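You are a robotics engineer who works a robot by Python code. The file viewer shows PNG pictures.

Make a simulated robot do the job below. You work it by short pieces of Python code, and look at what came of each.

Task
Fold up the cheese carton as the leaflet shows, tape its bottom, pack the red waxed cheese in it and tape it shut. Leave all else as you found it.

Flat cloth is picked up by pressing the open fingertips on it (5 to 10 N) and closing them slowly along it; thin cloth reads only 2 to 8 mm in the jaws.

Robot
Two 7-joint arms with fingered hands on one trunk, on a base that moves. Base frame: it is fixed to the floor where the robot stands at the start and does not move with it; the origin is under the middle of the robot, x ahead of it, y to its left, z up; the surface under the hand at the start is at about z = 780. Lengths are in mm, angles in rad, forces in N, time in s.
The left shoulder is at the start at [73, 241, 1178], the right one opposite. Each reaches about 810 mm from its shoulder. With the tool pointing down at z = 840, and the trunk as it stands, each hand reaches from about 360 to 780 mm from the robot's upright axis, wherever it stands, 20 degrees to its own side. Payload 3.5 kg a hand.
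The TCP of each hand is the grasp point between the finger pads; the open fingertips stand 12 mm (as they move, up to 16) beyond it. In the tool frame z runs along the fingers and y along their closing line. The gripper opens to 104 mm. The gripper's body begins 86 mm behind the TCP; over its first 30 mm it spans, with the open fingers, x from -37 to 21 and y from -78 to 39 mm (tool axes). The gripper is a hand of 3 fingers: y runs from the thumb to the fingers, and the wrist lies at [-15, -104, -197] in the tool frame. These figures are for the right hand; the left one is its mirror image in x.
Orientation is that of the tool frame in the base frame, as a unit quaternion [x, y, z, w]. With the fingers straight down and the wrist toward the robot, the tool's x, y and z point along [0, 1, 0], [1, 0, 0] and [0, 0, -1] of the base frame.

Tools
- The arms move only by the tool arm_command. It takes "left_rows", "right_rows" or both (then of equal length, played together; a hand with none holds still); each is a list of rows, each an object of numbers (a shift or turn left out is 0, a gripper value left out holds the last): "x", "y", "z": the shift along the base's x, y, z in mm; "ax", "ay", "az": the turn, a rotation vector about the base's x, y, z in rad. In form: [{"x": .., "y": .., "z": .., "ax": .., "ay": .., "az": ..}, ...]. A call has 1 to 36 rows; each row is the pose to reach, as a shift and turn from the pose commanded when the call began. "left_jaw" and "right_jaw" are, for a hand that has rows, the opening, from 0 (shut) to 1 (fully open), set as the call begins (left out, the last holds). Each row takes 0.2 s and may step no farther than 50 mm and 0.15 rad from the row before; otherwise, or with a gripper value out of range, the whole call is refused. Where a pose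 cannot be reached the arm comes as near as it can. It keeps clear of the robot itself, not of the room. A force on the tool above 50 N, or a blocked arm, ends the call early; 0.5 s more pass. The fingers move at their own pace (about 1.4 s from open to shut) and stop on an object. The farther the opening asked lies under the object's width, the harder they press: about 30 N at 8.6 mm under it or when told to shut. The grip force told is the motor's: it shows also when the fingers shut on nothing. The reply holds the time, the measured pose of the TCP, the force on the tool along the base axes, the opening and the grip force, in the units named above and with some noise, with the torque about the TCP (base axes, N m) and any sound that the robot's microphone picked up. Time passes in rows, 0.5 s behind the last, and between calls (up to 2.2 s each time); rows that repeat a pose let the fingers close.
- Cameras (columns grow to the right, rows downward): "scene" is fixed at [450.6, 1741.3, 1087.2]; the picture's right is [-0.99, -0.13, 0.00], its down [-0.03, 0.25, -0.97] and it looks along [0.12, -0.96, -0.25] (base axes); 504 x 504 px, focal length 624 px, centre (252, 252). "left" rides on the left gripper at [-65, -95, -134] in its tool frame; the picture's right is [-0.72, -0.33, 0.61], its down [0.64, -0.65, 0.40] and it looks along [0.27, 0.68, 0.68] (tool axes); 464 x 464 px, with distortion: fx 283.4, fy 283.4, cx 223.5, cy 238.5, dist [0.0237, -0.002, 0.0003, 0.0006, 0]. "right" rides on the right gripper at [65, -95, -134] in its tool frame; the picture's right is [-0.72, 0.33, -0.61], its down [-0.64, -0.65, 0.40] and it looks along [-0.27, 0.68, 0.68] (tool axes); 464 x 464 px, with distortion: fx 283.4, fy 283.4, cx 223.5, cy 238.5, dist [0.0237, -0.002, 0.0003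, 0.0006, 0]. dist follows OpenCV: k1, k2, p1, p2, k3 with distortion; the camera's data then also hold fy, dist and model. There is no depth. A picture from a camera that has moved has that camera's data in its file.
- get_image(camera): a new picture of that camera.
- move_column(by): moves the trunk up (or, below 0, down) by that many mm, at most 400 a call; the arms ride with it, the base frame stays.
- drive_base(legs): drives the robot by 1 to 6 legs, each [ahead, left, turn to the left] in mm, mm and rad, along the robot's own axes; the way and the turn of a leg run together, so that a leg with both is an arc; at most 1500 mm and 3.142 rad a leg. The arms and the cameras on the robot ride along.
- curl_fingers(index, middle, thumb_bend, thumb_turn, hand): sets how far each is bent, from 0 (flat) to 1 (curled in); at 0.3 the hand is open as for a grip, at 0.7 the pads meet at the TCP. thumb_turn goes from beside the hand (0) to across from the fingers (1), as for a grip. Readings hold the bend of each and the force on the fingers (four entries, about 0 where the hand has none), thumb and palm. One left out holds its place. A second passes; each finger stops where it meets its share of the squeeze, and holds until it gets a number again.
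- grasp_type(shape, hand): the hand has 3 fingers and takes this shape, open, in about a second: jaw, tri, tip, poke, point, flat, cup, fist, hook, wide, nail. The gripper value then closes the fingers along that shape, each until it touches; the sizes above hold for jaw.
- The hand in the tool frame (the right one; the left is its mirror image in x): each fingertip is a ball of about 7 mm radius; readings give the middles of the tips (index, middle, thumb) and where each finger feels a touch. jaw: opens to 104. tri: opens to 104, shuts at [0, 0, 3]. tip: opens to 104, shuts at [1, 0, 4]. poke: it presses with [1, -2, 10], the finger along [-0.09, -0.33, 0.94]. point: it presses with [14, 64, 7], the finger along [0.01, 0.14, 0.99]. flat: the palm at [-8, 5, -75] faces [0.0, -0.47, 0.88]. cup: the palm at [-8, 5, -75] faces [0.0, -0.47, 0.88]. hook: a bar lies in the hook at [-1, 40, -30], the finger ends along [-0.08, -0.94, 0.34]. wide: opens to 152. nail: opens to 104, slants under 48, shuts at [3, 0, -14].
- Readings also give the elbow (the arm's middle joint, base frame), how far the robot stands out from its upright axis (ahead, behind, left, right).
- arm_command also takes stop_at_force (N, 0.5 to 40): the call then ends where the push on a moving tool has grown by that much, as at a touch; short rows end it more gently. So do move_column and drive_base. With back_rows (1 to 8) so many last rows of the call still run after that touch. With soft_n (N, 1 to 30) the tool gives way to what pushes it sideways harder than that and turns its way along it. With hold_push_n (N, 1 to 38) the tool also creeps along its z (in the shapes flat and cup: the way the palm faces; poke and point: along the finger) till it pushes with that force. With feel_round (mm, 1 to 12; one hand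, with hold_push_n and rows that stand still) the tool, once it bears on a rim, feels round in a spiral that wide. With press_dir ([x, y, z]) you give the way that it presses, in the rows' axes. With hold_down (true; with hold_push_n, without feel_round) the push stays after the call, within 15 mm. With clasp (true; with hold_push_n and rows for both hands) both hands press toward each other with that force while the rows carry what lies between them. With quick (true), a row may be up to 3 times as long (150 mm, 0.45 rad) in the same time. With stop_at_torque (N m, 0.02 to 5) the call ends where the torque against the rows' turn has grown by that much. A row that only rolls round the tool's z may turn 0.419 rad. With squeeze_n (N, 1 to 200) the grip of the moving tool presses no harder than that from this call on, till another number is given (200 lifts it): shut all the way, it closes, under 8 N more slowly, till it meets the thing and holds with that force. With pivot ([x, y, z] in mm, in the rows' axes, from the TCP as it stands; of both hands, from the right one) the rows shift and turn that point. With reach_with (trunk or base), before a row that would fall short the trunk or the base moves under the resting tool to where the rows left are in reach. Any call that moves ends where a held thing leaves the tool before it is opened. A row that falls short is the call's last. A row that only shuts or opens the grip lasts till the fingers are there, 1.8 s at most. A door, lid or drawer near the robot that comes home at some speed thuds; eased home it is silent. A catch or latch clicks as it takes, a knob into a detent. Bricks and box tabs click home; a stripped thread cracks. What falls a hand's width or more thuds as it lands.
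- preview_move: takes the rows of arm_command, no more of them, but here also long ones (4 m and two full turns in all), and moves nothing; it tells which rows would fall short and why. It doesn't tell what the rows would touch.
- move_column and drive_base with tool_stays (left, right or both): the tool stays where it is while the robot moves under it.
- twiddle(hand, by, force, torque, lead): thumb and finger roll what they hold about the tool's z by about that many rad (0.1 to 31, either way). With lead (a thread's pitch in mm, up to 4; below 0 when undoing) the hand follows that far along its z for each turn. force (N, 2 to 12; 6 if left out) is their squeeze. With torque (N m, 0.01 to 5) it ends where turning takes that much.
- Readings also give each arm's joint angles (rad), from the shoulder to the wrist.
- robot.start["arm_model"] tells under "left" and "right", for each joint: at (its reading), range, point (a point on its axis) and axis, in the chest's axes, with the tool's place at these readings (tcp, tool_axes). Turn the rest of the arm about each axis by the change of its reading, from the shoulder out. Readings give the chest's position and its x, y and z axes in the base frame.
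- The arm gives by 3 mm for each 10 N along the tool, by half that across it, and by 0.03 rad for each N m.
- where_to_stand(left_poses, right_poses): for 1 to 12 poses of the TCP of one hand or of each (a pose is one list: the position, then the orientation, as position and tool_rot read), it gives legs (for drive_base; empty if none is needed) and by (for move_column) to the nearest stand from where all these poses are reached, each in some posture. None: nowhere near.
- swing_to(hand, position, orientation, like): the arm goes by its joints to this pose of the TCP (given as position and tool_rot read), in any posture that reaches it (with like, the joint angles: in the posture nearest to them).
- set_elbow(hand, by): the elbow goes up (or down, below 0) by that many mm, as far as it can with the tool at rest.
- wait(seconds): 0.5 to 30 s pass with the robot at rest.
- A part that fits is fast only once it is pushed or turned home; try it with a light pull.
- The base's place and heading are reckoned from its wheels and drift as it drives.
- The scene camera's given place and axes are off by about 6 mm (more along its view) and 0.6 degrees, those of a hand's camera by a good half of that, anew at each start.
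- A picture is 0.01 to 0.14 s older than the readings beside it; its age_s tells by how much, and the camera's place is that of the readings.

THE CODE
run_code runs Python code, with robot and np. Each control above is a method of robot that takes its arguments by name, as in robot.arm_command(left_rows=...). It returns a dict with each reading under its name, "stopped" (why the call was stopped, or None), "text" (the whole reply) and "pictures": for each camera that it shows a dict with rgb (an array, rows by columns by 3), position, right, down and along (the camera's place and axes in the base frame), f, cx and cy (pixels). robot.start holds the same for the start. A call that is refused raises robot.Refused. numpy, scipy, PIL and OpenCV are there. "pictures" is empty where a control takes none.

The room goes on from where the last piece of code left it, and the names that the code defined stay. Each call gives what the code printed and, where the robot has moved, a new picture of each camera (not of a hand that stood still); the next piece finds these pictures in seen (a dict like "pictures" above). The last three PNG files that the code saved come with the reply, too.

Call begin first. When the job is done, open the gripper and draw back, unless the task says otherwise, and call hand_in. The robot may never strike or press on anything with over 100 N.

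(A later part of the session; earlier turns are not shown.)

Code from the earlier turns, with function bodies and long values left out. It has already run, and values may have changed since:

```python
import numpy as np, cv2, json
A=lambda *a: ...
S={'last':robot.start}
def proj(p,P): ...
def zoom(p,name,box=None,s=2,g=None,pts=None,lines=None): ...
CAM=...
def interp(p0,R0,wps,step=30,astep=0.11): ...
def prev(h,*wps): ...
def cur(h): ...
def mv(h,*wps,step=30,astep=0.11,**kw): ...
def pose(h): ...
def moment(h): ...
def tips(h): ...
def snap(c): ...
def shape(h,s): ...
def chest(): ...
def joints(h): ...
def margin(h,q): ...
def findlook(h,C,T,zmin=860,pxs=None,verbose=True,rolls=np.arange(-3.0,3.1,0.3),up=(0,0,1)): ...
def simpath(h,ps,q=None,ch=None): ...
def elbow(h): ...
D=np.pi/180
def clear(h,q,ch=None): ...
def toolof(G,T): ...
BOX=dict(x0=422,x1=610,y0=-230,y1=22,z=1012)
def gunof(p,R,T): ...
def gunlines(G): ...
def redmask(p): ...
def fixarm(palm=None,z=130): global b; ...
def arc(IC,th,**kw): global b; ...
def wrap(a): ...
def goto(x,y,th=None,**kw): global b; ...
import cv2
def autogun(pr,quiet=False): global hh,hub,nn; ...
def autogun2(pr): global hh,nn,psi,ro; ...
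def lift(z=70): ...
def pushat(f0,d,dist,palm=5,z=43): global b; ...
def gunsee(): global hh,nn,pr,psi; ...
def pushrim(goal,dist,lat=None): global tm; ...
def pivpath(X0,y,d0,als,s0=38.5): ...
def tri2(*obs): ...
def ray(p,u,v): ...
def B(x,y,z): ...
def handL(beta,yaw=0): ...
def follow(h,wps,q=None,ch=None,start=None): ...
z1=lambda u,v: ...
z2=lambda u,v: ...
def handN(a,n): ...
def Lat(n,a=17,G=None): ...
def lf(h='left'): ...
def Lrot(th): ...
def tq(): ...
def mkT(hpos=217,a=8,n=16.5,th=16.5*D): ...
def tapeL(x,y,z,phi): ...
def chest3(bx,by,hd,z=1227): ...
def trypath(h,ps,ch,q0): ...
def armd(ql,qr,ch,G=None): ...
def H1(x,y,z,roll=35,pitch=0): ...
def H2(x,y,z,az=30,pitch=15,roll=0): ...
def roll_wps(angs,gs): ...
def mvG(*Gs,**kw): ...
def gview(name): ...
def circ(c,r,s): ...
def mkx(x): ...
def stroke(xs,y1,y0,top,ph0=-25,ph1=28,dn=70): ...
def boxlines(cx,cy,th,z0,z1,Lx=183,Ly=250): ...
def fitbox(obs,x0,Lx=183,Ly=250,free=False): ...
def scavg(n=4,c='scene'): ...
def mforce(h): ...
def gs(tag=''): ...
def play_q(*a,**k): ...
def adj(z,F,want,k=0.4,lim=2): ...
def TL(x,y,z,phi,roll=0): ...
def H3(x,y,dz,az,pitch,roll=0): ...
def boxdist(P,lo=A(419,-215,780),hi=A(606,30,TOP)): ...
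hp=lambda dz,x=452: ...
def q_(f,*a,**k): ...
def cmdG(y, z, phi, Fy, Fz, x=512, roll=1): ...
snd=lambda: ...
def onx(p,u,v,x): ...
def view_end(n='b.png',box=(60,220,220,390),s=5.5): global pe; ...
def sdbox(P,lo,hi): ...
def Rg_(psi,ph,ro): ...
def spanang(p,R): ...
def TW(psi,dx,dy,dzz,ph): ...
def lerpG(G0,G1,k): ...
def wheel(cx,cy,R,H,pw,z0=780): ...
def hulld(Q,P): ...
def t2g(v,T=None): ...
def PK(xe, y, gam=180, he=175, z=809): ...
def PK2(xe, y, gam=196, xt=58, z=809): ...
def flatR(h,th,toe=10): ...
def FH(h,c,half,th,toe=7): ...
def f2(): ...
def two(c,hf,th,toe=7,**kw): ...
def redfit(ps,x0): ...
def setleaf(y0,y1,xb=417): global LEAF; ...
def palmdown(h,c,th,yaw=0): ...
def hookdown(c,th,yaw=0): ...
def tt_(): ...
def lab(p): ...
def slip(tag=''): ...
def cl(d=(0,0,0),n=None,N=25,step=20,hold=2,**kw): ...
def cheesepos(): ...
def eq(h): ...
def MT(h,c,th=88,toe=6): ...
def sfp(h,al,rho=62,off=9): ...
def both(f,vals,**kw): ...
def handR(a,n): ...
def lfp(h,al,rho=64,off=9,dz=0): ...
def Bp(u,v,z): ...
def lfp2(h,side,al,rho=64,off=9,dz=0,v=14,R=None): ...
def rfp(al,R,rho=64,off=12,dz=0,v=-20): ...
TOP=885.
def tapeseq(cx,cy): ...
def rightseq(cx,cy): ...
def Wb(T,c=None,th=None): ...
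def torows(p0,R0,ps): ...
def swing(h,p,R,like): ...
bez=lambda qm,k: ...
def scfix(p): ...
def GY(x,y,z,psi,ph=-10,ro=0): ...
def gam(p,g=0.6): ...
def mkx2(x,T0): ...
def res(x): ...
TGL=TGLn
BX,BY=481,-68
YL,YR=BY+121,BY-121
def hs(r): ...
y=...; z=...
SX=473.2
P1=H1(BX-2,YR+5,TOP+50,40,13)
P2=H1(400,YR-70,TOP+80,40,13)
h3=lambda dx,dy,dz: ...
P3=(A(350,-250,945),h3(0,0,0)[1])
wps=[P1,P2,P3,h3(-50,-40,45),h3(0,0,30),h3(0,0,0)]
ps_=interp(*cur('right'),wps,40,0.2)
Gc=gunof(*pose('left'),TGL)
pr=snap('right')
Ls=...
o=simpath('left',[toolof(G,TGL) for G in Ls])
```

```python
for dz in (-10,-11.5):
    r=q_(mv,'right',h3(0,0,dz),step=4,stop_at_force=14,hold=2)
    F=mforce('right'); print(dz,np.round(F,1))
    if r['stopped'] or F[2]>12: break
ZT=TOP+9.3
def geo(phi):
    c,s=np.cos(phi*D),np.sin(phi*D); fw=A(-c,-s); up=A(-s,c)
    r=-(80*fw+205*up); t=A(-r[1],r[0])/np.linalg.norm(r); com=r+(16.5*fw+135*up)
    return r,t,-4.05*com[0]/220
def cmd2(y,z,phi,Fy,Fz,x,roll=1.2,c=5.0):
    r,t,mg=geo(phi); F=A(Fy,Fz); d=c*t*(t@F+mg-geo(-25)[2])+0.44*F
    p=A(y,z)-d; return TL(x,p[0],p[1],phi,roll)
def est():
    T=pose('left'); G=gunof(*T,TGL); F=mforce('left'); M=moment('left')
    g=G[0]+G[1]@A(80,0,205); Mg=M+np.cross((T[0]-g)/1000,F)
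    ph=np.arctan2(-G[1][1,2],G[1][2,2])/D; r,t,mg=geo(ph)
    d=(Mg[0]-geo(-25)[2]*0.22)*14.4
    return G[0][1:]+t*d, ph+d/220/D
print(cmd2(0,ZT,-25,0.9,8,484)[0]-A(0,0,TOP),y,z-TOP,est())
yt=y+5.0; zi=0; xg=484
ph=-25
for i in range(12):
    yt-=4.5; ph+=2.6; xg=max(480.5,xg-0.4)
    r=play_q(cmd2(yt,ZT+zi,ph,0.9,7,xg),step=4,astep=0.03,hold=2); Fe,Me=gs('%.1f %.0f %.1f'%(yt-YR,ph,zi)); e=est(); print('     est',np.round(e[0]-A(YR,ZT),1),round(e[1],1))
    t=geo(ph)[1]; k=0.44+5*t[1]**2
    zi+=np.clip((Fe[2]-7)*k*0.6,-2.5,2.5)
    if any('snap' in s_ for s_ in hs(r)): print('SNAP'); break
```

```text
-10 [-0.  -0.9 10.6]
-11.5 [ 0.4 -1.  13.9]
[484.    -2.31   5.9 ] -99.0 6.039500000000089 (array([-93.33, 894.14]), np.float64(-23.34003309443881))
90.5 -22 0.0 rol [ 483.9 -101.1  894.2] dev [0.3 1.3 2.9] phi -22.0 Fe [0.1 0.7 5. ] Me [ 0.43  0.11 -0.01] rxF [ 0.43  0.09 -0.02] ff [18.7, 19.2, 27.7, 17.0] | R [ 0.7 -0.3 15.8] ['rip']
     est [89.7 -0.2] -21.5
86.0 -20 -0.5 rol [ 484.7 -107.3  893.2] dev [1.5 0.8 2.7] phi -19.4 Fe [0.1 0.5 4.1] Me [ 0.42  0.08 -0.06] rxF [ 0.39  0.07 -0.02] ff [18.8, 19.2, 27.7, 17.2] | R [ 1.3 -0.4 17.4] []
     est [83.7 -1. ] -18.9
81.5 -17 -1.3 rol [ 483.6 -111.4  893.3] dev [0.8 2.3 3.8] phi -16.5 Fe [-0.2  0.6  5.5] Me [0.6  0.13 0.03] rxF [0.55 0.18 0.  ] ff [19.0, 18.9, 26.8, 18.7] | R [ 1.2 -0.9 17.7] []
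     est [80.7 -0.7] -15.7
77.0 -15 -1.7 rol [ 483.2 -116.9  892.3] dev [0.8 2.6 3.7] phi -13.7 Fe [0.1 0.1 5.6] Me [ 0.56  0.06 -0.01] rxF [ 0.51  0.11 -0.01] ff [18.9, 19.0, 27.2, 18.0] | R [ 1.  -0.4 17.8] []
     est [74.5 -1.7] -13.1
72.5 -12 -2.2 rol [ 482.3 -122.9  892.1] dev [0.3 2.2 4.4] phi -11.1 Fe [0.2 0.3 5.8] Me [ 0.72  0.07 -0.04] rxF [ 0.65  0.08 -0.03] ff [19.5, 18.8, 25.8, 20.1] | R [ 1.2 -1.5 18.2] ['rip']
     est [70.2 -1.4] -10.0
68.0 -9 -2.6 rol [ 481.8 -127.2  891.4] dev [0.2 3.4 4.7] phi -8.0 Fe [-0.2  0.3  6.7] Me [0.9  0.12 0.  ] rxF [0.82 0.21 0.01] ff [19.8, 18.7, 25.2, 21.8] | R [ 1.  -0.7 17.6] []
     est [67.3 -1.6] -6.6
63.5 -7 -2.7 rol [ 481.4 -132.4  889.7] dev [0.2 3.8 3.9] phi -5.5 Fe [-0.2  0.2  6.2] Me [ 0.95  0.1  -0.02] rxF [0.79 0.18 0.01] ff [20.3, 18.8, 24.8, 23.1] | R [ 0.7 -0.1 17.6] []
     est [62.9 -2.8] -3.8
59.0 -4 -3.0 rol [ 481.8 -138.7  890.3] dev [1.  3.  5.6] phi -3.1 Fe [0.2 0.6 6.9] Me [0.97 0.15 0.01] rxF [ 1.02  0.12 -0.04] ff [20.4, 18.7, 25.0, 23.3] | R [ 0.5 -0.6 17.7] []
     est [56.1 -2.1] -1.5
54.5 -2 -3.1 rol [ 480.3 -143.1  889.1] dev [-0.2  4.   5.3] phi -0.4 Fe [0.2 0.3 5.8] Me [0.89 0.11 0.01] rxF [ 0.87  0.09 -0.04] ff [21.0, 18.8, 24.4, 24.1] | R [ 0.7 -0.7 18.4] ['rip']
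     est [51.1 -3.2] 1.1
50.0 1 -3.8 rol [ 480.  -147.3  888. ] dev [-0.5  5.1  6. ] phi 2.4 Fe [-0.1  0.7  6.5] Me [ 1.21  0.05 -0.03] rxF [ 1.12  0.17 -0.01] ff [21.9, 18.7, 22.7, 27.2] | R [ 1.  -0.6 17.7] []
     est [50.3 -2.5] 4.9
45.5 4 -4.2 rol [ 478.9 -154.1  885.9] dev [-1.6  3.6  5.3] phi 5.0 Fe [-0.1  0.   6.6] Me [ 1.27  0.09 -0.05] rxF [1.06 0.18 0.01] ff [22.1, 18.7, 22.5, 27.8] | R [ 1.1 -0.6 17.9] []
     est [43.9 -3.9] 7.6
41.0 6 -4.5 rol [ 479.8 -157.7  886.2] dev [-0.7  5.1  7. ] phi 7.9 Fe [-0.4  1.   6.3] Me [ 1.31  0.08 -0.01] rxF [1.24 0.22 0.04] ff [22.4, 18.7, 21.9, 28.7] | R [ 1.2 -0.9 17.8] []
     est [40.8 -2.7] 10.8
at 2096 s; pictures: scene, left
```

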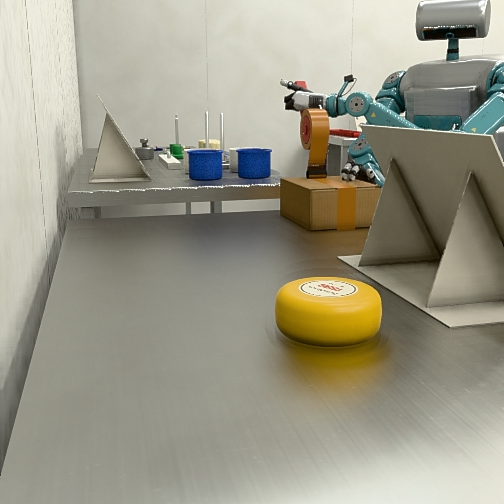

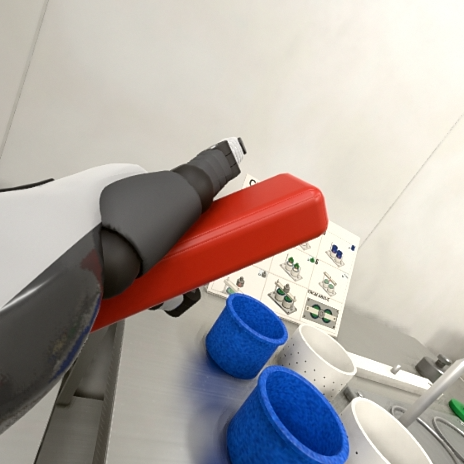

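```python
for i in range(9):
    yt-=4.2; ph=min(24,ph+2.2)
    r=play_q(cmd2(yt,ZT+zi,ph,0.9,7,xg),step=4,astep=0.03,hold=2); Fe,Me=gs('%.1f %.0f %.1f'%(yt-YR,ph,zi)); e=est(); print('     est',np.round(e[0]-A(YR,ZT),1),round(e[1],1))
    t=geo(ph)[1]; k=0.44+5*t[1]**2
    zi+=np.clip((Fe[2]-6.3)*k*0.5,-2,2)
    if any('snap' in s_ for s_ in hs(r)): print('SNAP'); break
ps=scavg(4); zoom(gam(scfix(ps),0.7),'s.png',(270,120,385,240),8,g=10)
```

```text
36.8 8 -5.1 rol [ 481.2 -161.3  885.7] dev [0.7 6.2 8.1] phi 10.4 Fe [0.1 0.6 6.8] Me [1.32 0.14 0.05] rxF [ 1.3   0.15 -0.03] ff [23.5, 18.5, 23.2, 28.5] | R [ 0.3  0.3 17.2] []
     est [36.6 -3.1] 13.1
32.6 11 -4.7 rol [ 479.4 -166.2  884.6] dev [-1.1  5.8  7.6] phi 12.5 Fe [0.1 0.3 6.4] Me [ 1.2   0.04 -0.03] rxF [ 1.22  0.14 -0.03] ff [23.4, 18.7, 22.7, 28.6] | R [ 1.3 -0.5 17.7] ['rip']
     est [30.2 -4.7] 14.8
28.4 13 -4.6 rol [ 480.3 -172.1  885.1] dev [-0.2  4.5  9. ] phi 14.7 Fe [-0.3  0.5  6.3] Me [1.24 0.15 0.15] rxF [1.28 0.2  0.04] ff [23.1, 18.6, 23.5, 28.4] | R [ 0.5 -1.  18.5] []
     est [24.6 -3.6] 17.2
24.2 15 -4.6 rol [ 479.7 -176.8  882.4] dev [-0.8  4.2  7.4] phi 16.6 Fe [-0.   0.6  6.6] Me [1.35 0.08 0.  ] rxF [ 1.38  0.16 -0.01] ff [23.2, 18.6, 22.3, 30.5] | R [ 0.8 -1.2 18.2] []
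     est [20.8 -5.2] 19.5
20.0 17 -4.3 rol [ 479.5 -182.7  880.8] dev [-1.   2.7  6.6] phi 18.8 Fe [-0.   0.2  6.6] Me [1.35 0.09 0.04] rxF [ 1.35  0.16 -0.  ] ff [23.2, 18.5, 22.5, 30.5] | R [ 1.3 -1.1 18.1] []
     est [14.5 -6.6] 21.6
15.8 19 -4.0 rol [ 480.5 -185.2  880.6] dev [-0.   4.4  7.2] phi 21.1 Fe [-0.   0.3  6.2] Me [ 1.28  0.06 -0.02] rxF [ 1.34  0.15 -0.01] ff [23.2, 18.4, 22.7, 29.8] | R [ 1.2 -0.9 17.7] ['rip']
     est [11.1 -7. ] 23.7
11.6 22 -4.1 rol [ 481.7 -189.8  880. ] dev [1.2 4.  7.7] phi 23.4 Fe [0.  0.1 5.9] Me [1.34 0.07 0.06] rxF [ 1.26  0.13 -0.  ] ff [23.7, 18.6, 22.6, 31.0] | R [ 1.2 -0.8 17.6] []
     est [ 7.  -6.5] 26.3
7.4 24 -4.7 rol [ 480.5 -194.5  879.1] dev [0.  3.5 8.6] phi 25.7 Fe [-0.1  0.3  7.1] Me [1.36 0.09 0.04] rxF [1.58 0.17 0.02] ff [23.7, 18.6, 21.9, 31.7] | R [ 1.1 -0.8 17.5] []
     est [ 1.7 -7.5] 28.5
3.2 24 -3.5 rol [ 479.6 -198.8  879.4] dev [-0.9  3.3  7.8] phi 25.7 Fe [-0.5  0.2  5.9] Me [1.35 0.04 0.02] rxF [1.32 0.2  0.1 ] ff [23.8, 19.0, 21.4, 31.9] | R [ 0.8  0.4 17. ] []
     est [-2.2 -6.7] 28.7
at 2107 s; pictures: scene, left, s.png
```

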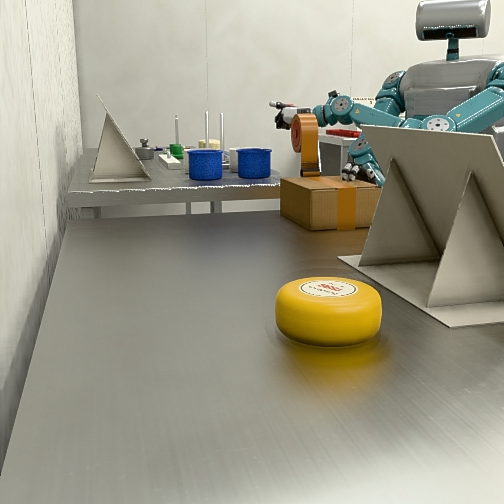

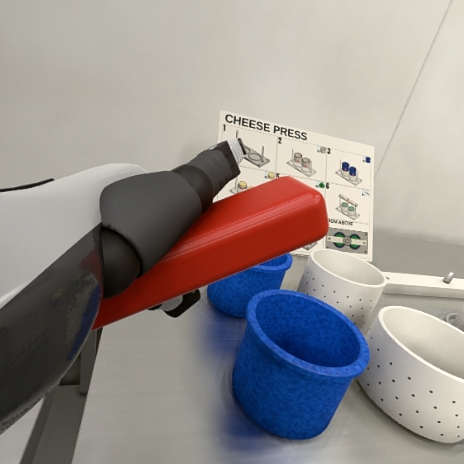

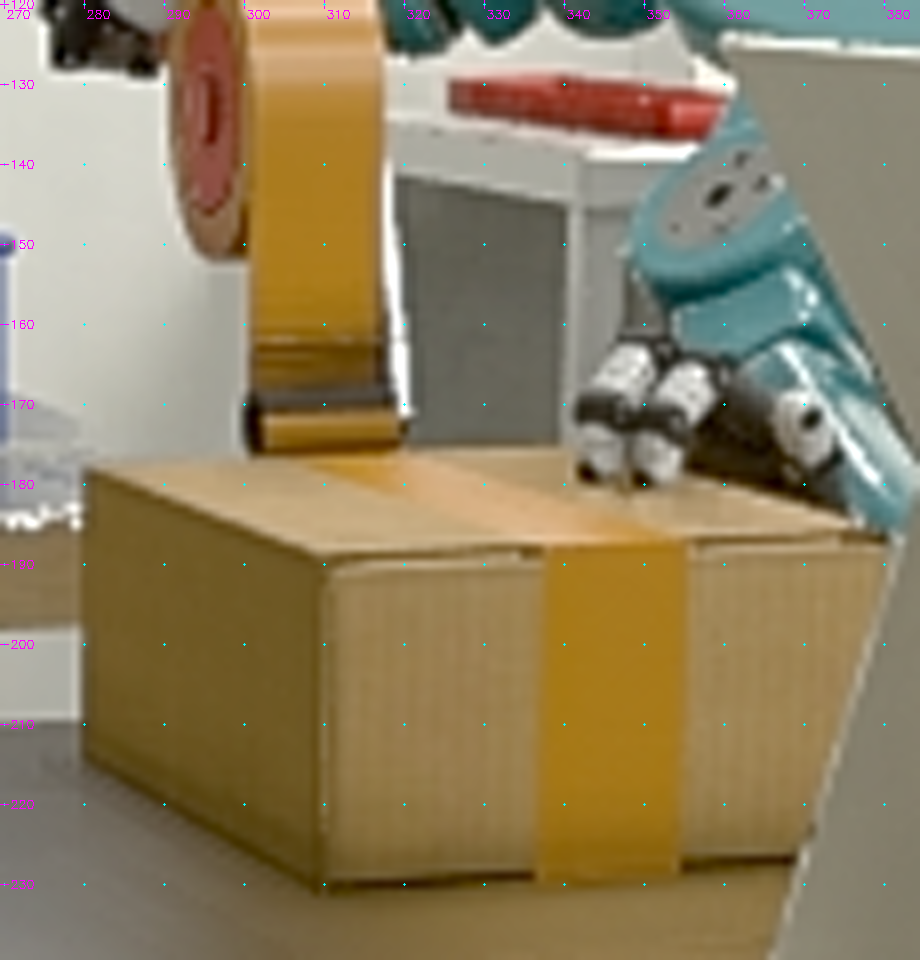

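```python
G_=cmd2(yt,ZT+zi,ph,0.9,7,xg); yc,zc=G_[0][1:]; print(yc-YR,zc-ZT)
for i in range(9):
    yc-=2; xg=max(478.5,xg-0.3)
    r=play_q(TL(xg,yc,zc,ph,1.2),step=2,hold=2); Fe,Me=gs('%.1f %.1f'%(yc-YR,zc-ZT)); e=est(); print('     est',np.round(e[0]-A(YR,ZT),1),round(e[1],1))
    if any('snap' in s_ for s_ in hs(r)): print('SNAP'); break
    if Me[0]<0.7: break
```

```text
-13.132675947474894 -23.26844617655661
-15.1 -23.3 rol [ 479.8 -200.5  879.3] dev [-0.4  3.6  8.3] phi 25.8 Fe [ 0.  -0.2  6.2] Me [ 1.36  0.03 -0.01] rxF [1.31 0.14 0.  ] ff [23.5, 19.0, 21.9, 30.6] | R [ 2.1 -0.3 17.2] []
     est [-4.  -6.9] 28.6
-17.1 -23.3 rol [ 479.2 -205.9  877.6] dev [-0.7  0.3  6.6] phi 25.3 Fe [-0.3 -4.4  6. ] Me [1.02 0.19 0.13] rxF [0.74 0.17 0.16] ff [19.8, 19.6, 26.9, 17.4] | R [ 2.2  0.5 16.6] []
     est [-13.5 -13.2] 26.6
-19.1 -23.3 rol [ 477.3 -207.3  876.4] dev [-2.3  0.8  5.4] phi 25.0 Fe [ 0.  -2.2  4.7] Me [0.88 0.16 0.07] rxF [0.73 0.11 0.04] ff [19.7, 19.0, 26.8, 18.2] | R [ 1.4  0.5 16.6] []
     est [-15.1 -14.5] 26.3
-21.1 -23.3 rol [ 478.4 -208.7  876. ] dev [-0.9  1.4  5. ] phi 25.0 Fe [ 0.2 -2.2  4.6] Me [0.85 0.21 0.05] rxF [0.71 0.09 0.02] ff [20.1, 18.8, 26.8, 18.7] | R [ 1.5  0.5 16.8] []
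     est [-16.8 -15.3] 26.1
-23.1 -23.3 rol [ 479.4 -212.7  871.5] dev [ 0.4 -0.6  0.4] phi 23.6 Fe [ 0.1 -0.2 -0.1] Me [-0.08 -0.04 -0.01] rxF [-0.06 -0.01 -0.01] ff [18.6, 20.3, 30.7, 8.0] | R [ 0.8 -0.8 17. ] []
     est [-26.9 -26. ] 22.4
at 2112 s; pictures: scene, left
```

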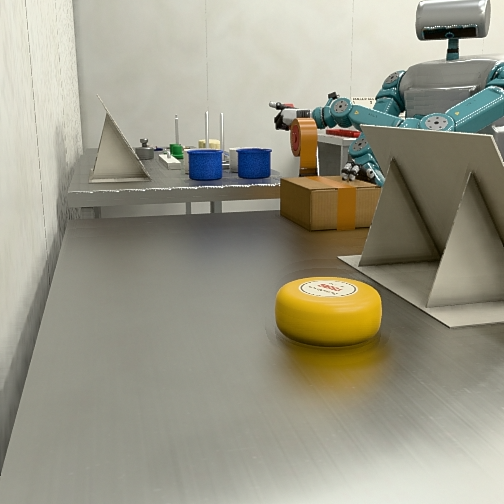

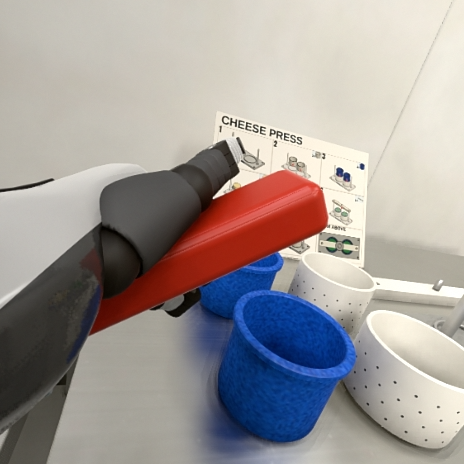

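```python
zc=ZT-22
for i in range(16):
    ph=min(30,ph+2)
    r=play_q(TL(xg,yc,zc,ph,1.2),step=2,astep=0.02,hold=3); Fe,Me=gs('%.1f %.1f'%(yc-YR,zc-ZT)); e=est(); print('     est',np.round(e[0]-A(YR,ZT),1),round(e[1],1))
    if any('snap' in s_ for s_ in hs(r)): print('SNAP'); break
    if Fe[1]<-4.9: break
    if Fe[1]<-0.7: yc+=1.6; zc+=1.5
    else: yc+=2.5
```

```text
-23.1 -22.0 rol [ 478.7 -212.4  874.2] dev [-0.3 -0.3  1.9] phi 26.1 Fe [ 0.  -0.1  0.2] Me [-0.05 -0.03 -0.02] rxF [0.05 0.01 0.  ] ff [18.5, 20.4, 30.9, 7.9] | R [ 0.7 -0.6 17.2] []
     est [-26.4 -23.4] 24.9
-20.6 -22.0 rol [ 479.2 -210.6  873.8] dev [ 0.2 -1.   1.5] phi 28.0 Fe [-0.  -0.4 -0.2] Me [-0.02 -0.06  0.01] rxF [-0.09  0.    0.02] ff [18.6, 20.4, 31.1, 7.8] | R [ 1.  -0.2 17.7] []
     est [-24.1 -23.4] 27.0
-18.1 -22.0 rol [ 478.1 -208.3  873.3] dev [-0.9 -1.1  1. ] phi 30.0 Fe [-0.  -1.7 -0. ] Me [-0.21 -0.06  0.  ] rxF [-0.2   0.    0.05] ff [18.1, 21.1, 33.1, 4.7] | R [ 1.1  0.2 17.2] []
     est [-23.9 -26.7] 28.1
-16.5 -20.5 rol [ 478.4 -207.4  874.5] dev [-0.6 -1.9  0.7] phi 29.9 Fe [ 0.4 -1.7 -0.3] Me [-0.19 -0.09  0.05] rxF [-0.25 -0.05 -0.06] ff [18.0, 21.4, 33.7, 4.0] | R [ 0.2  0.4 16.5] []
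     est [-22.7 -25.1] 28.1
-14.9 -19.0 rol [ 479.  -205.6  876.1] dev [ 0.  -1.7  0.8] phi 29.7 Fe [-0.3 -2.1  0.1] Me [-0.32 -0.05  0.06] rxF [-0.22  0.04  0.13] ff [18.5, 21.8, 34.6, 2.6] | R [ 0.7 -0.3 17.3] []
     est [-22.4 -25.4] 27.3
-13.3 -17.5 rol [ 479.  -205.9  875.9] dev [ 0.  -3.5 -0.9] phi 29.7 Fe [ 0.5 -2.9  0.3] Me [-0.3  -0.07  0.08] rxF [-0.27 -0.05 -0.05] ff [18.6, 22.0, 35.2, 2.1] | R [ 0.5 -0.2 17.2] []
     est [-22.7 -25.6] 27.3
-11.7 -16.0 rol [ 478.1 -203.4  877.5] dev [-0.9 -2.7 -0.8] phi 29.6 Fe [ 0.1 -3.1 -0.4] Me [-0.38 -0.05  0.08] rxF [-0.43 -0.02  0.05] ff [19.1, 22.5, 36.1, 1.3] | R [ 1.  -0.1 16.9] []
     est [-20.7 -24.6] 27.0
-10.1 -14.5 rol [ 479.2 -203.   877.7] dev [ 0.2 -3.8 -2.1] phi 29.3 Fe [-0.2 -3.7  0.2] Me [-0.38  0.01  0.08] rxF [-0.36  0.03  0.13] ff [19.5, 23.1, 36.8, 0.9] | R [ 1.7  0.7 17.4] []
     est [-20.7 -24.8] 26.6
-8.5 -13.0 rol [ 477.5 -201.   879.6] dev [-1.5 -3.5 -1.7] phi 29.2 Fe [ 0.2 -4.2  0.2] Me [-0.46 -0.    0.11] rxF [-0.42 -0.02  0.04] ff [20.1, 23.3, 37.9, 0.6] | R [ 0.8  1.1 16.9] ['rip']
     est [-19.6 -24. ] 26.1
-6.9 -11.5 rol [ 479.2 -200.2  881.6] dev [ 0.2 -4.3 -1.2] phi 29.1 Fe [ 0.  -4.2  0.1] Me [-0.51 -0.02  0.15] rxF [-0.44  0.    0.09] ff [20.9, 24.0, 39.1, 0.4] | R [ 1.1  0.3 16.5] []
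     est [-19.3 -22.4] 25.8
-5.3 -10.0 rol [ 478.  -199.2  882.4] dev [-1.  -4.9 -1.9] phi 29.1 Fe [ 0.5 -3.7 -0.7] Me [-0.54 -0.06  0.15] rxF [-0.56 -0.07 -0.02] ff [21.2, 24.7, 39.8, 0.3] | R [ 0.7 -0.3 17.2] []
     est [-18.1 -21.4] 25.9
-3.7 -8.5 rol [ 479.2 -198.1  882.9] dev [ 0.2 -5.3 -2.9] phi 29.1 Fe [ 0.2 -4.5  0. ] Me [-0.56 -0.05  0.16] rxF [-0.51 -0.03  0.05] ff [21.3, 24.6, 39.8, 0.0] | R [ 1.2  0.3 17.2] []
     est [-17.6 -21.8] 25.6
-2.1 -7.0 rol [ 477.4 -195.7  884.2] dev [-1.6 -4.6 -3.1] phi 29.1 Fe [ 0.3 -4.5 -0.2] Me [-0.62 -0.08  0.21] rxF [-0.55 -0.04  0.04] ff [21.5, 25.6, 40.9, 0.0] | R [ 0.9  0.1 16.9] []
     est [-15.7 -20.9] 25.4
-0.5 -5.5 rol [ 477.4 -195.4  885.8] dev [-1.6 -5.9 -3. ] phi 28.9 Fe [-0.  -5.1 -0.4] Me [-0.63 -0.04  0.16] rxF [-0.67 -0.01  0.13] ff [21.5, 26.1, 41.4, 0.1] | R [ 0.8  1.4 16.6] []
     est [-15.6 -19.5] 25.1
at 2130 s; pictures: scene, left
```

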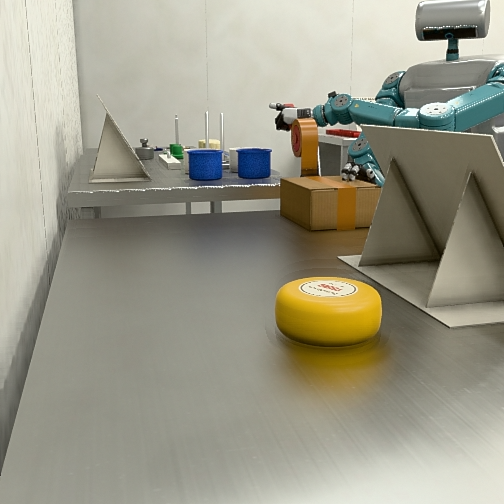

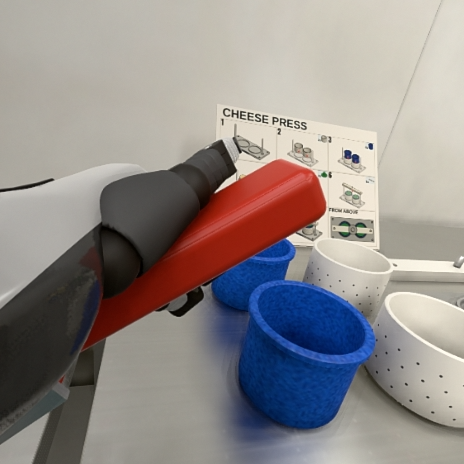

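```python
def hubsc(p,box=(280,105,310,185)):
    m=redmask(p); im=p['rgb'].astype(float); m=(im[...,0]>1.9*im[...,1])&(im[...,0]>50)&(im[...,2]>0.45*im[...,1])
    x0,y0,x1,y1=box; mm=m[y0:y1,x0:x1].astype(np.uint8); n,lab_,st,ce=cv2.connectedComponentsWithStats(mm)
    k=1+np.argmax(st[1:,4]); return ce[k]+A(x0,y0),st[k]
hub_edge=hubsc(ps); print('edge',hub_edge)
ps2=scavg(3); print('now',hubsc(ps2))
for i in range(5):
    zc-=5
    r=play_q(TL(xg,yc,zc,ph,1.2),step=2.5,hold=3); Fe,Me=gs('%.1f %.1f'%(yc-YR,zc-ZT))
    if any('snap' in s_ for s_ in hs(r)): print('SNAP'); break
    yc+=np.clip((Fe[1]+4.9)*1.2,-1,1)
ps2=scavg(3); print('now',hubsc(ps2))
zoom(gam(scfix(ps2),0.7),'s.png',(260,100,385,240),7,g=10)
```

```text
edge (array([295.79, 133.18]), array([ 13,  16,   7,  26, 107], dtype=int32))
now (array([296.04, 138.91]), array([ 13,  22,   7,  25, 116], dtype=int32))
-0.5 -10.5 rol [ 477.1 -195.1  882.7] dev [-1.9 -5.6 -1.1] phi 29.0 Fe [ 0.4 -5.4  0.6] Me [-0.59 -0.03  0.19] rxF [-0.48 -0.03  0.05] ff [21.5, 25.9, 41.2, 0.1] | R [ 1.   1.  16.6] []
-1.1 -15.5 rol [ 478.6 -196.   877. ] dev [-0.4 -5.9 -1.8] phi 29.1 Fe [ 0.1 -5.1  0.1] Me [-0.53 -0.04  0.22] rxF [-0.55 -0.01  0.1 ] ff [21.3, 25.4, 40.9, 0.0] | R [ 0.4  0.1 16.6] []
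-1.3 -20.5 rol [ 477.3 -194.4  872.5] dev [-1.7 -4.1 -1.3] phi 29.1 Fe [-0.4 -5.1  0.2] Me [-0.55 -0.03  0.23] rxF [-0.54  0.05  0.22] ff [21.3, 25.1, 40.7, 0.0] | R [ 0.6  0.5 17. ] ['rip']
-1.6 -25.5 rol [ 477.1 -194.6  866.5] dev [-1.9 -4.  -2.3] phi 29.2 Fe [-0.3 -5.2  0.6] Me [-0.55 -0.03  0.22] rxF [-0.45  0.04  0.18] ff [21.3, 25.2, 40.6, 0.0] | R [ 1.7  1.5 17.2] []
-2.0 -30.5 rol [ 478.9 -196.5  862.2] dev [-0.1 -5.5 -1.6] phi 29.2 Fe [ 0.4 -5.   0.2] Me [-0.5  -0.02  0.2 ] rxF [-0.52 -0.03  0.04] ff [21.2, 24.8, 40.2, 0.1] | R [ 0.6  0.7 17.1] []
now (array([296.24, 147.82]), array([ 12,  29,   9,  26, 164], dtype=int32))
at 2137 s; pictures: scene, left, s.png
```

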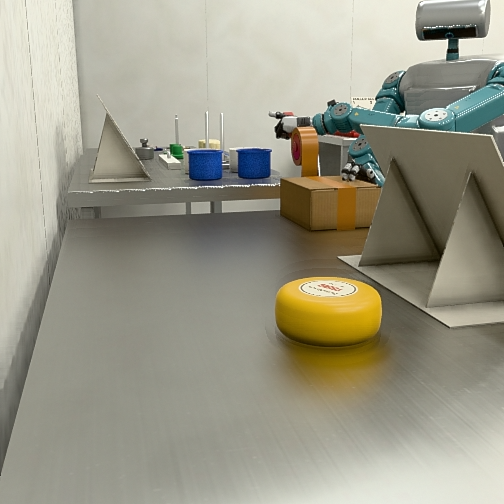

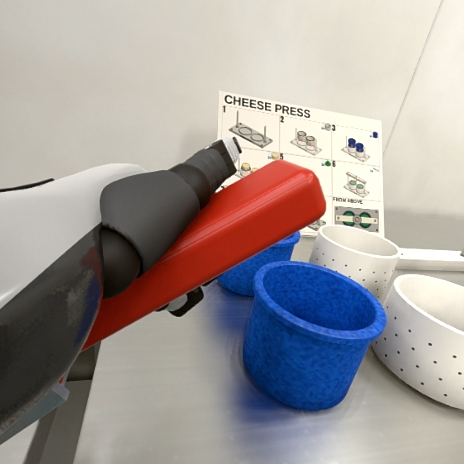

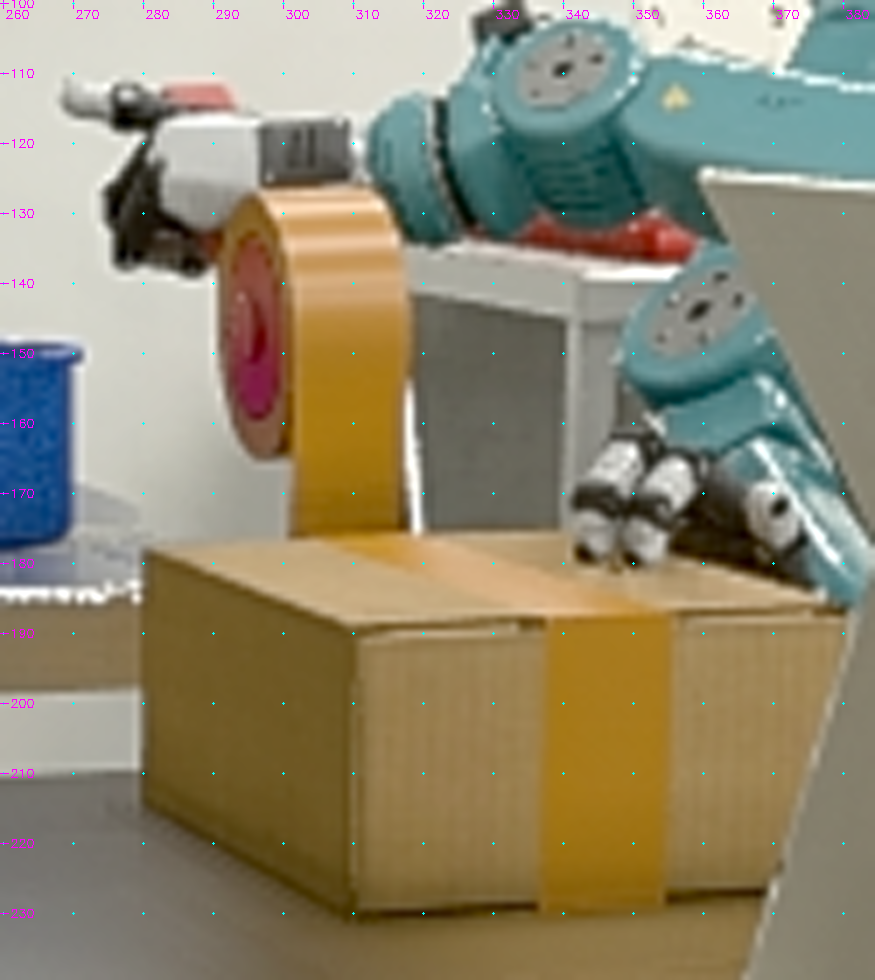

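```python
for i in range(4):
    zc-=4.8
    r=play_q(TL(xg,yc,zc,ph,1.2),step=2.5,hold=3); Fe,Me=gs('%.1f %.1f'%(yc-YR,zc-ZT))
    if any('snap' in s_ for s_ in hs(r)): print('SNAP'); break
    yc+=np.clip((Fe[1]+4.9)*1.2,-1,1)
ps2=scavg(3); print('now',hubsc(ps2))
```

```text
-2.2 -35.3 rol [ 478.6 -197.1  856.4] dev [-0.4 -5.9 -2.6] phi 29.2 Fe [-0.1 -4.4  0.1] Me [-0.57 -0.03  0.18] rxF [-0.46  0.02  0.13] ff [21.3, 24.9, 40.4, 0.0] | R [ 0.8  0.8 17. ] []
-1.6 -40.1 rol [ 478.  -195.   851.4] dev [-1.  -4.5 -2.8] phi 29.1 Fe [ 0.1 -4.9  0.4] Me [-0.48 -0.    0.22] rxF [-0.46  0.    0.1 ] ff [21.3, 25.2, 40.6, 0.1] | R [ 0.9  0.2 16.8] ['rip']
-1.5 -44.9 rol [ 479.  -196.4  846.8] dev [-0.  -5.8 -2.6] phi 29.1 Fe [ 0.  -5.2  0.3] Me [-0.52 -0.06  0.18] rxF [-0.51  0.01  0.12] ff [21.4, 25.5, 41.0, 0.0] | R [ 0.9  0.6 16.6] []
-1.8 -49.7 rol [ 477.7 -195.   843.6] dev [-1.3 -4.2 -1. ] phi 29.1 Fe [-0.  -5.1  0.2] Me [-0.55 -0.01  0.23] rxF [-0.53  0.01  0.13] ff [21.5, 25.6, 41.1, 0.0] | R [ 1.1  0.5 17. ] []
now (array([296.27, 154.83]), array([ 12,  37,   9,  27, 178], dtype=int32))
at 2141 s; pictures: scene, left
```

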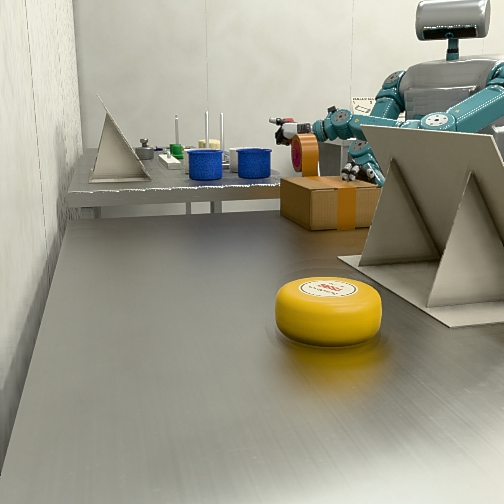

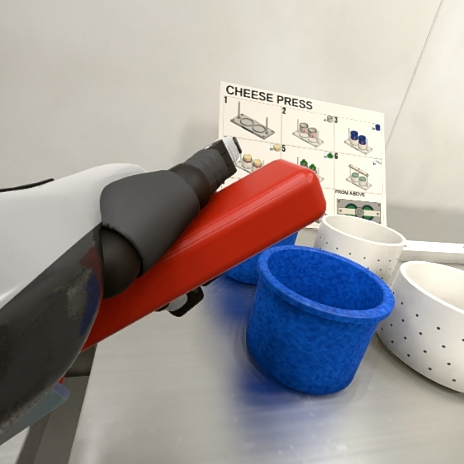

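```python
for i in range(10):
    yc-=2.5; zc-=2.2
    r=play_q(TL(xg,yc,zc,ph,1.2),step=2.5,hold=2); Fe,Me=gs('%.1f %.1f'%(yc-YR,zc-ZT))
    if any('snap' in s_ for s_ in hs(r)): print('SNAP'); break
    if Fe[1]>-0.5 and Me[0]>-0.1: break
ps2=scavg(3); print('now',hubsc(ps2)); pl=snap('left')
zoom(gam(scfix(ps2),0.7),'s.png',(260,100,385,240),7,g=10,lines=gunlines(gunof(*pose('left'),TGL)))
```

```text
-4.6 -51.9 rol [ 478.3 -197.2  842.2] dev [-0.7 -3.6 -0.2] phi 29.3 Fe [ 0.3 -3.7  0.3] Me [-0.45  0.02  0.16] rxF [-0.35 -0.03  0.02] ff [20.9, 23.2, 38.6, 0.1] | R [ 0.6  1.1 17.4] []
-7.1 -54.1 rol [ 479.2 -199.2  838.9] dev [ 0.2 -3.1 -1.3] phi 29.3 Fe [-0.3 -3.2  0.5] Me [-0.36  0.01  0.15] rxF [-0.25  0.05  0.14] ff [19.8, 21.7, 36.1, 0.3] | R [ 0.7  0.2 16.9] []
-9.6 -56.3 rol [ 479.7 -200.7  837.3] dev [ 0.7 -2.1 -0.7] phi 29.5 Fe [-0.3 -2.  -0.1] Me [-0.25 -0.01  0.15] rxF [-0.25  0.04  0.12] ff [18.9, 21.1, 34.6, 0.8] | R [ 0.8  0.3 17.3] []
-12.1 -58.5 rol [ 479.6 -203.4  834.1] dev [ 0.6 -2.3 -1.7] phi 29.6 Fe [ 0.2 -1.6 -0.2] Me [-0.22 -0.05  0.07] rxF [-0.23 -0.03 -0.02] ff [18.5, 20.8, 33.5, 1.4] | R [ 0.9 -0.  17.3] []
-14.6 -60.7 rol [ 480.7 -204.5  834.8] dev [ 1.7 -0.9  1.2] phi 29.8 Fe [-0.1 -1.   0. ] Me [-0.12 -0.03  0.04] rxF [-0.11  0.01  0.04] ff [18.5, 20.2, 32.3, 2.5] | R [ 0.7  0.6 17.1] []
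-17.1 -62.9 rol [ 479.3 -206.9  831.3] dev [ 0.3 -0.8 -0.1] phi 29.9 Fe [ 0.5 -0.3  0.1] Me [-0.1  -0.08  0.02] rxF [-0.02 -0.05 -0.1 ] ff [18.8, 20.0, 31.4, 4.0] | R [ 1.1  0.  17.4] []
now (array([294.34, 155.75]), array([ 11,  38,   8,  26, 163], dtype=int32))
at 2149 s; pictures: scene, left, s.png
```

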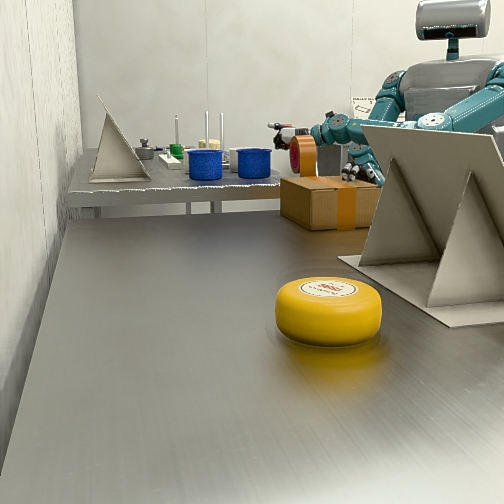

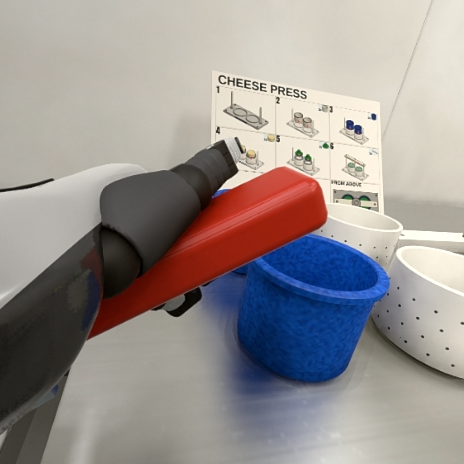

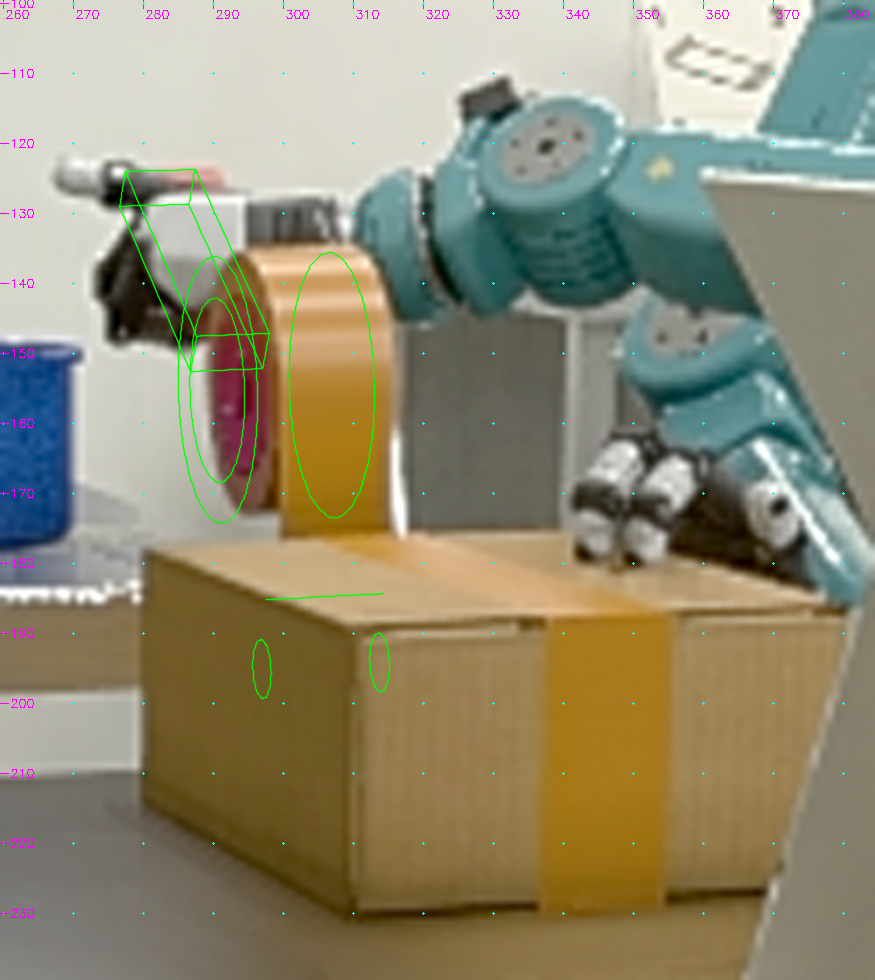

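```python
O=A(479,YR-7,885.)
steps=[(0,0,-17,-58,28),(0,0,-22,-66,24),(0,0,-23,-76,20),(-5,6,-23,-77,19),(-10,12,-23,-78,19),(-15,18,-24,-78,19),(-20,23,-25,-78,19),(-25,27,-26,-78,19),(-30,30,-28,-78,19)]
o=simpath('left',[toolof(TW(*s_),TGL) for s_ in steps]); print([(round(x_[1]),round(margin('left',x_[0]),2),armd(x_[0],joints('right'),chest())[0]) for x_ in o])
for s_ in steps:
    r=play_q(TW(*s_),step=3,astep=0.025,hold=2,stop_at_force=8); Fe,Me=gs(str(s_))
    if any('snap' in t_ for t_ in hs(r)): print('SNAP'); break
    if r['stopped'] or np.linalg.norm(Fe)>6: break
```

```text
[(0, 0.36, 63), (0, 0.37, 57), (0, 0.39, 49), (0, 0.44, 47), (0, 0.49, 48), (0, 0.52, 49), (0, 0.53, 53), (0, 0.52, 51), (0, 0.51, 49)]
(0, 0, -17, -58, 28) rol [ 479.6 -213.3  827.3] dev [ 0.6 -0.3  0.3] phi 28.1 Fe [-0.  -0.  -0.4] Me [-0.04 -0.05 -0.01] rxF [-0.09 -0.    0.01] ff [18.8, 19.9, 31.2, 4.3] | R [ 0.8 -0.7 17.4] []
(0, 0, -22, -66, 24) rol [ 479.4 -217.4  818.6] dev [ 0.4  0.6 -0.4] phi 23.9 Fe [0.2 0.2 0. ] Me [-0.06 -0.03 -0.01] rxF [ 0.04 -0.02 -0.05] ff [18.7, 19.8, 31.4, 4.5] | R [ 0.5 -0.  17.1] []
(0, 0, -23, -76, 20) rol [ 479.8 -219.5  807.9] dev [ 0.8 -0.5 -1.1] phi 20.0 Fe [ 0.2  0.2 -0.3] Me [-0.08 -0.03 -0.01] rxF [-0.04 -0.04 -0.05] ff [18.7, 19.7, 31.0, 4.9] | R [ 0.3  0.2 17.1] []
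(-5, 6, -23, -77, 19) rol [ 485.  -218.3  809.3] dev [0.  0.7 1.3] phi 19.3 Fe [-0.2  0.  -0.1] Me [-0.07 -0.02  0.01] rxF [-0.02  0.02  0.03] ff [18.7, 19.7, 31.2, 5.1] | R [ 0.8  0.3 17.1] []
(-10, 12, -23, -78, 19) rol [ 493.4 -218.8  806.8] dev [ 2.4  0.2 -0.2] phi 18.8 Fe [-0.5 -0.1 -0.3] Me [-0.05 -0.04  0.03] rxF [-0.07  0.07  0.09] ff [18.9, 19.8, 31.1, 5.3] | R [ 0.7 -0.4 17. ] []
(-15, 18, -24, -78, 19) rol [ 496.  -219.6  807.2] dev [-1.   0.4  0.2] phi 18.5 Fe [ 0.1 -0.2 -0.2] Me [-0.04 -0.03 -0.03] rxF [-0.08 -0.01 -0.03] ff [18.8, 19.7, 30.9, 5.5] | R [ 0.9 -0.2 17.5] []
(-20, 23, -25, -78, 19) rol [ 502.5 -221.3  806.4] dev [ 0.5 -0.3 -0.6] phi 18.5 Fe [-0.2 -0.3  0.4] Me [-0.09 -0.01  0.  ] rxF [0.04 0.01 0.03] ff [18.8, 19.8, 31.0, 5.6] | R [ 0.7  0.  17. ] []
(-25, 27, -26, -78, 19) rol [ 507.7 -222.   806.8] dev [ 1.7  0.  -0.2] phi 17.7 Fe [-0.1  0.  -0.2] Me [-0.03 -0.02 -0.01] rxF [-0.04  0.03  0.02] ff [18.8, 19.6, 31.0, 5.8] | R [-0.  -0.2 16.6] []
(-30, 30, -28, -78, 19) rol [ 509.  -224.5  805.9] dev [-0.  -0.5 -1.1] phi 16.9 Fe [-0.2 -0.2  0.2] Me [-0.04 -0.05 -0.05] rxF [0.01 0.01 0.02] ff [18.9, 19.6, 31.0, 6.0] | R [ 1.  -0.1 17.5] []
at 2163 s; pictures: scene, left
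```

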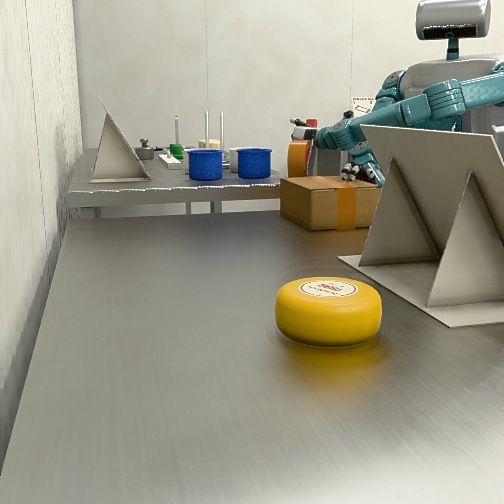

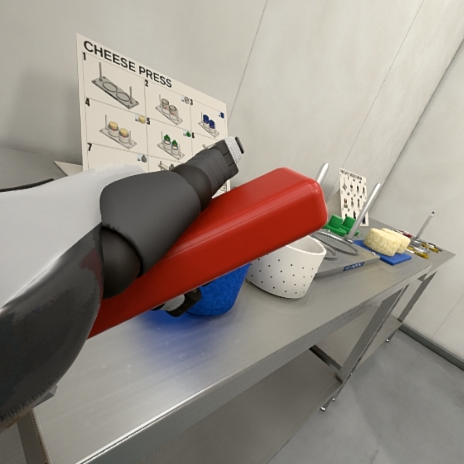

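```python
q_(mv,'right',h3(0,0,20),step=6); q_(mv,'right',h3(-70,-40,30),h3(-150,-130,30),step=20)
Gc=gunof(*pose('left'),TGL); print(pose('right')[0],joints('right'))
cands=[]
for C in((230,-290,900),(240,-230,900),(220,-250,950),(250,-330,900),(200,-220,880),(260,-260,930)):
    L_=findlook('right',A(*C),A(490,-210,830),zmin=800,pxs=[(150,130),(130,200),(110,260),(200,100),(130,320)],verbose=False)
    if L_ is None: print(C,None); continue
    o=simpath('right',interp(*cur('right'),[L_],40,0.2)); q=o[-1][0]; cands.append(L_)
    print(C,L_[0],L_[1][:,2],L_[1][:,1],round(max(x_[1] for x_ in o)),round(margin('right',q),2),np.min([armd(joints('left'),x_[0],chest(),Gc) for x_ in o],0),np.min([clear('right',x_[0]) for x_ in o],0),L_[0]+L_[1]@A(0,50,-5),L_[0]+L_[1]@A(55,55,-40))
```

```text
[ 270.32 -195.53  886.4 ] [ 0.78  0.27 -1.76  1.87 -1.45 -1.51  1.68]
(230, -290, 900) [ 405.56 -270.83  895.73] [ 0.7   0.42 -0.57] [0.54 0.21 0.82] 0 0.38 [-43  46] [502 105  80] [ 428.93 -262.28  939.38] [ 381.43 -227.39  967.71]
(240, -230, 900) [ 413.11 -259.66  881.04] [ 0.78  0.35 -0.52] [ 0.6  -0.19  0.78] 0 0.58 [-26  44] [504  87  61] [ 439.33 -270.68  922.47] [ 405.24 -233.61  964.16]
(220, -250, 950) [ 390.36 -268.6   907.14] [ 0.67  0.39 -0.63] [ 0.72 -0.13  0.69] 0 0.34 [-38  61] [507 129  88] [ 422.81 -277.02  944.57] [ 392.46 -241.41  990.24]
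(250, -330, 900) [ 420.   -282.23  895.15] [ 0.62  0.53 -0.58] [0.5  0.3  0.81] 0 0.4 [-46  32] [502 102  85] [ 441.78 -269.89  938.72] [ 389.28 -243.25  967.16]
(200, -220, 880) [ 374.25 -247.32  889.81] [ 0.83  0.22 -0.51] [0.51 0.06 0.86] 0 0.53 [-19  89] [502 102  66] [ 395.42 -245.29  935.34] [ 356.5  -199.29  960.72]
(260, -260, 930) [ 431.73 -267.05  889.21] [ 0.65  0.44 -0.62] [ 0.71 -0.08  0.69] 0 0.47 [-34  16] [501  99  67] [ 464.21 -273.37  927.03] [ 431.   -239.99  972.38]
at 2168 s; pictures: scene, right
```

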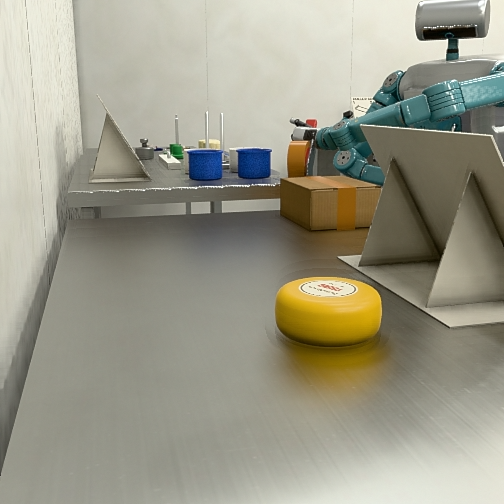

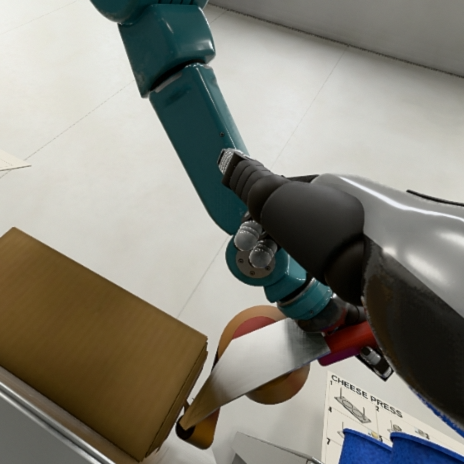

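```python
Lv=(A(290,-290,850),H2(0,0,0,35,30)[1])
o=simpath('right',interp(*cur('right'),[Lv],40,0.2)); print(round(max(x_[1] for x_ in o)),round(margin('right',o[-1][0]),2),np.min([armd(joints('left'),x_[0],chest(),Gc) for x_ in o],0),np.min([clear('right',x_[0]) for x_ in o],0),Lv[0]+Lv[1]@CAM['right'][0])
q_(mv,'right',Lv,step=15,stop_at_force=5,hold=2)
pe=scavg(3,'right'); c_=proj(pe,Gc[0])[0].astype(int); print(c_)
zoom(gam(pe),'b.png',(c_[0]-80,c_[1]-110,c_[0]+70,min(464,c_[1]+40)),6,g=10)
```

```text
0 0.32 [ 30 166] [518 999 137] [ 118.75 -330.56  834.73]
[179 326]
at 2173 s; pictures: scene, right, b.png
```

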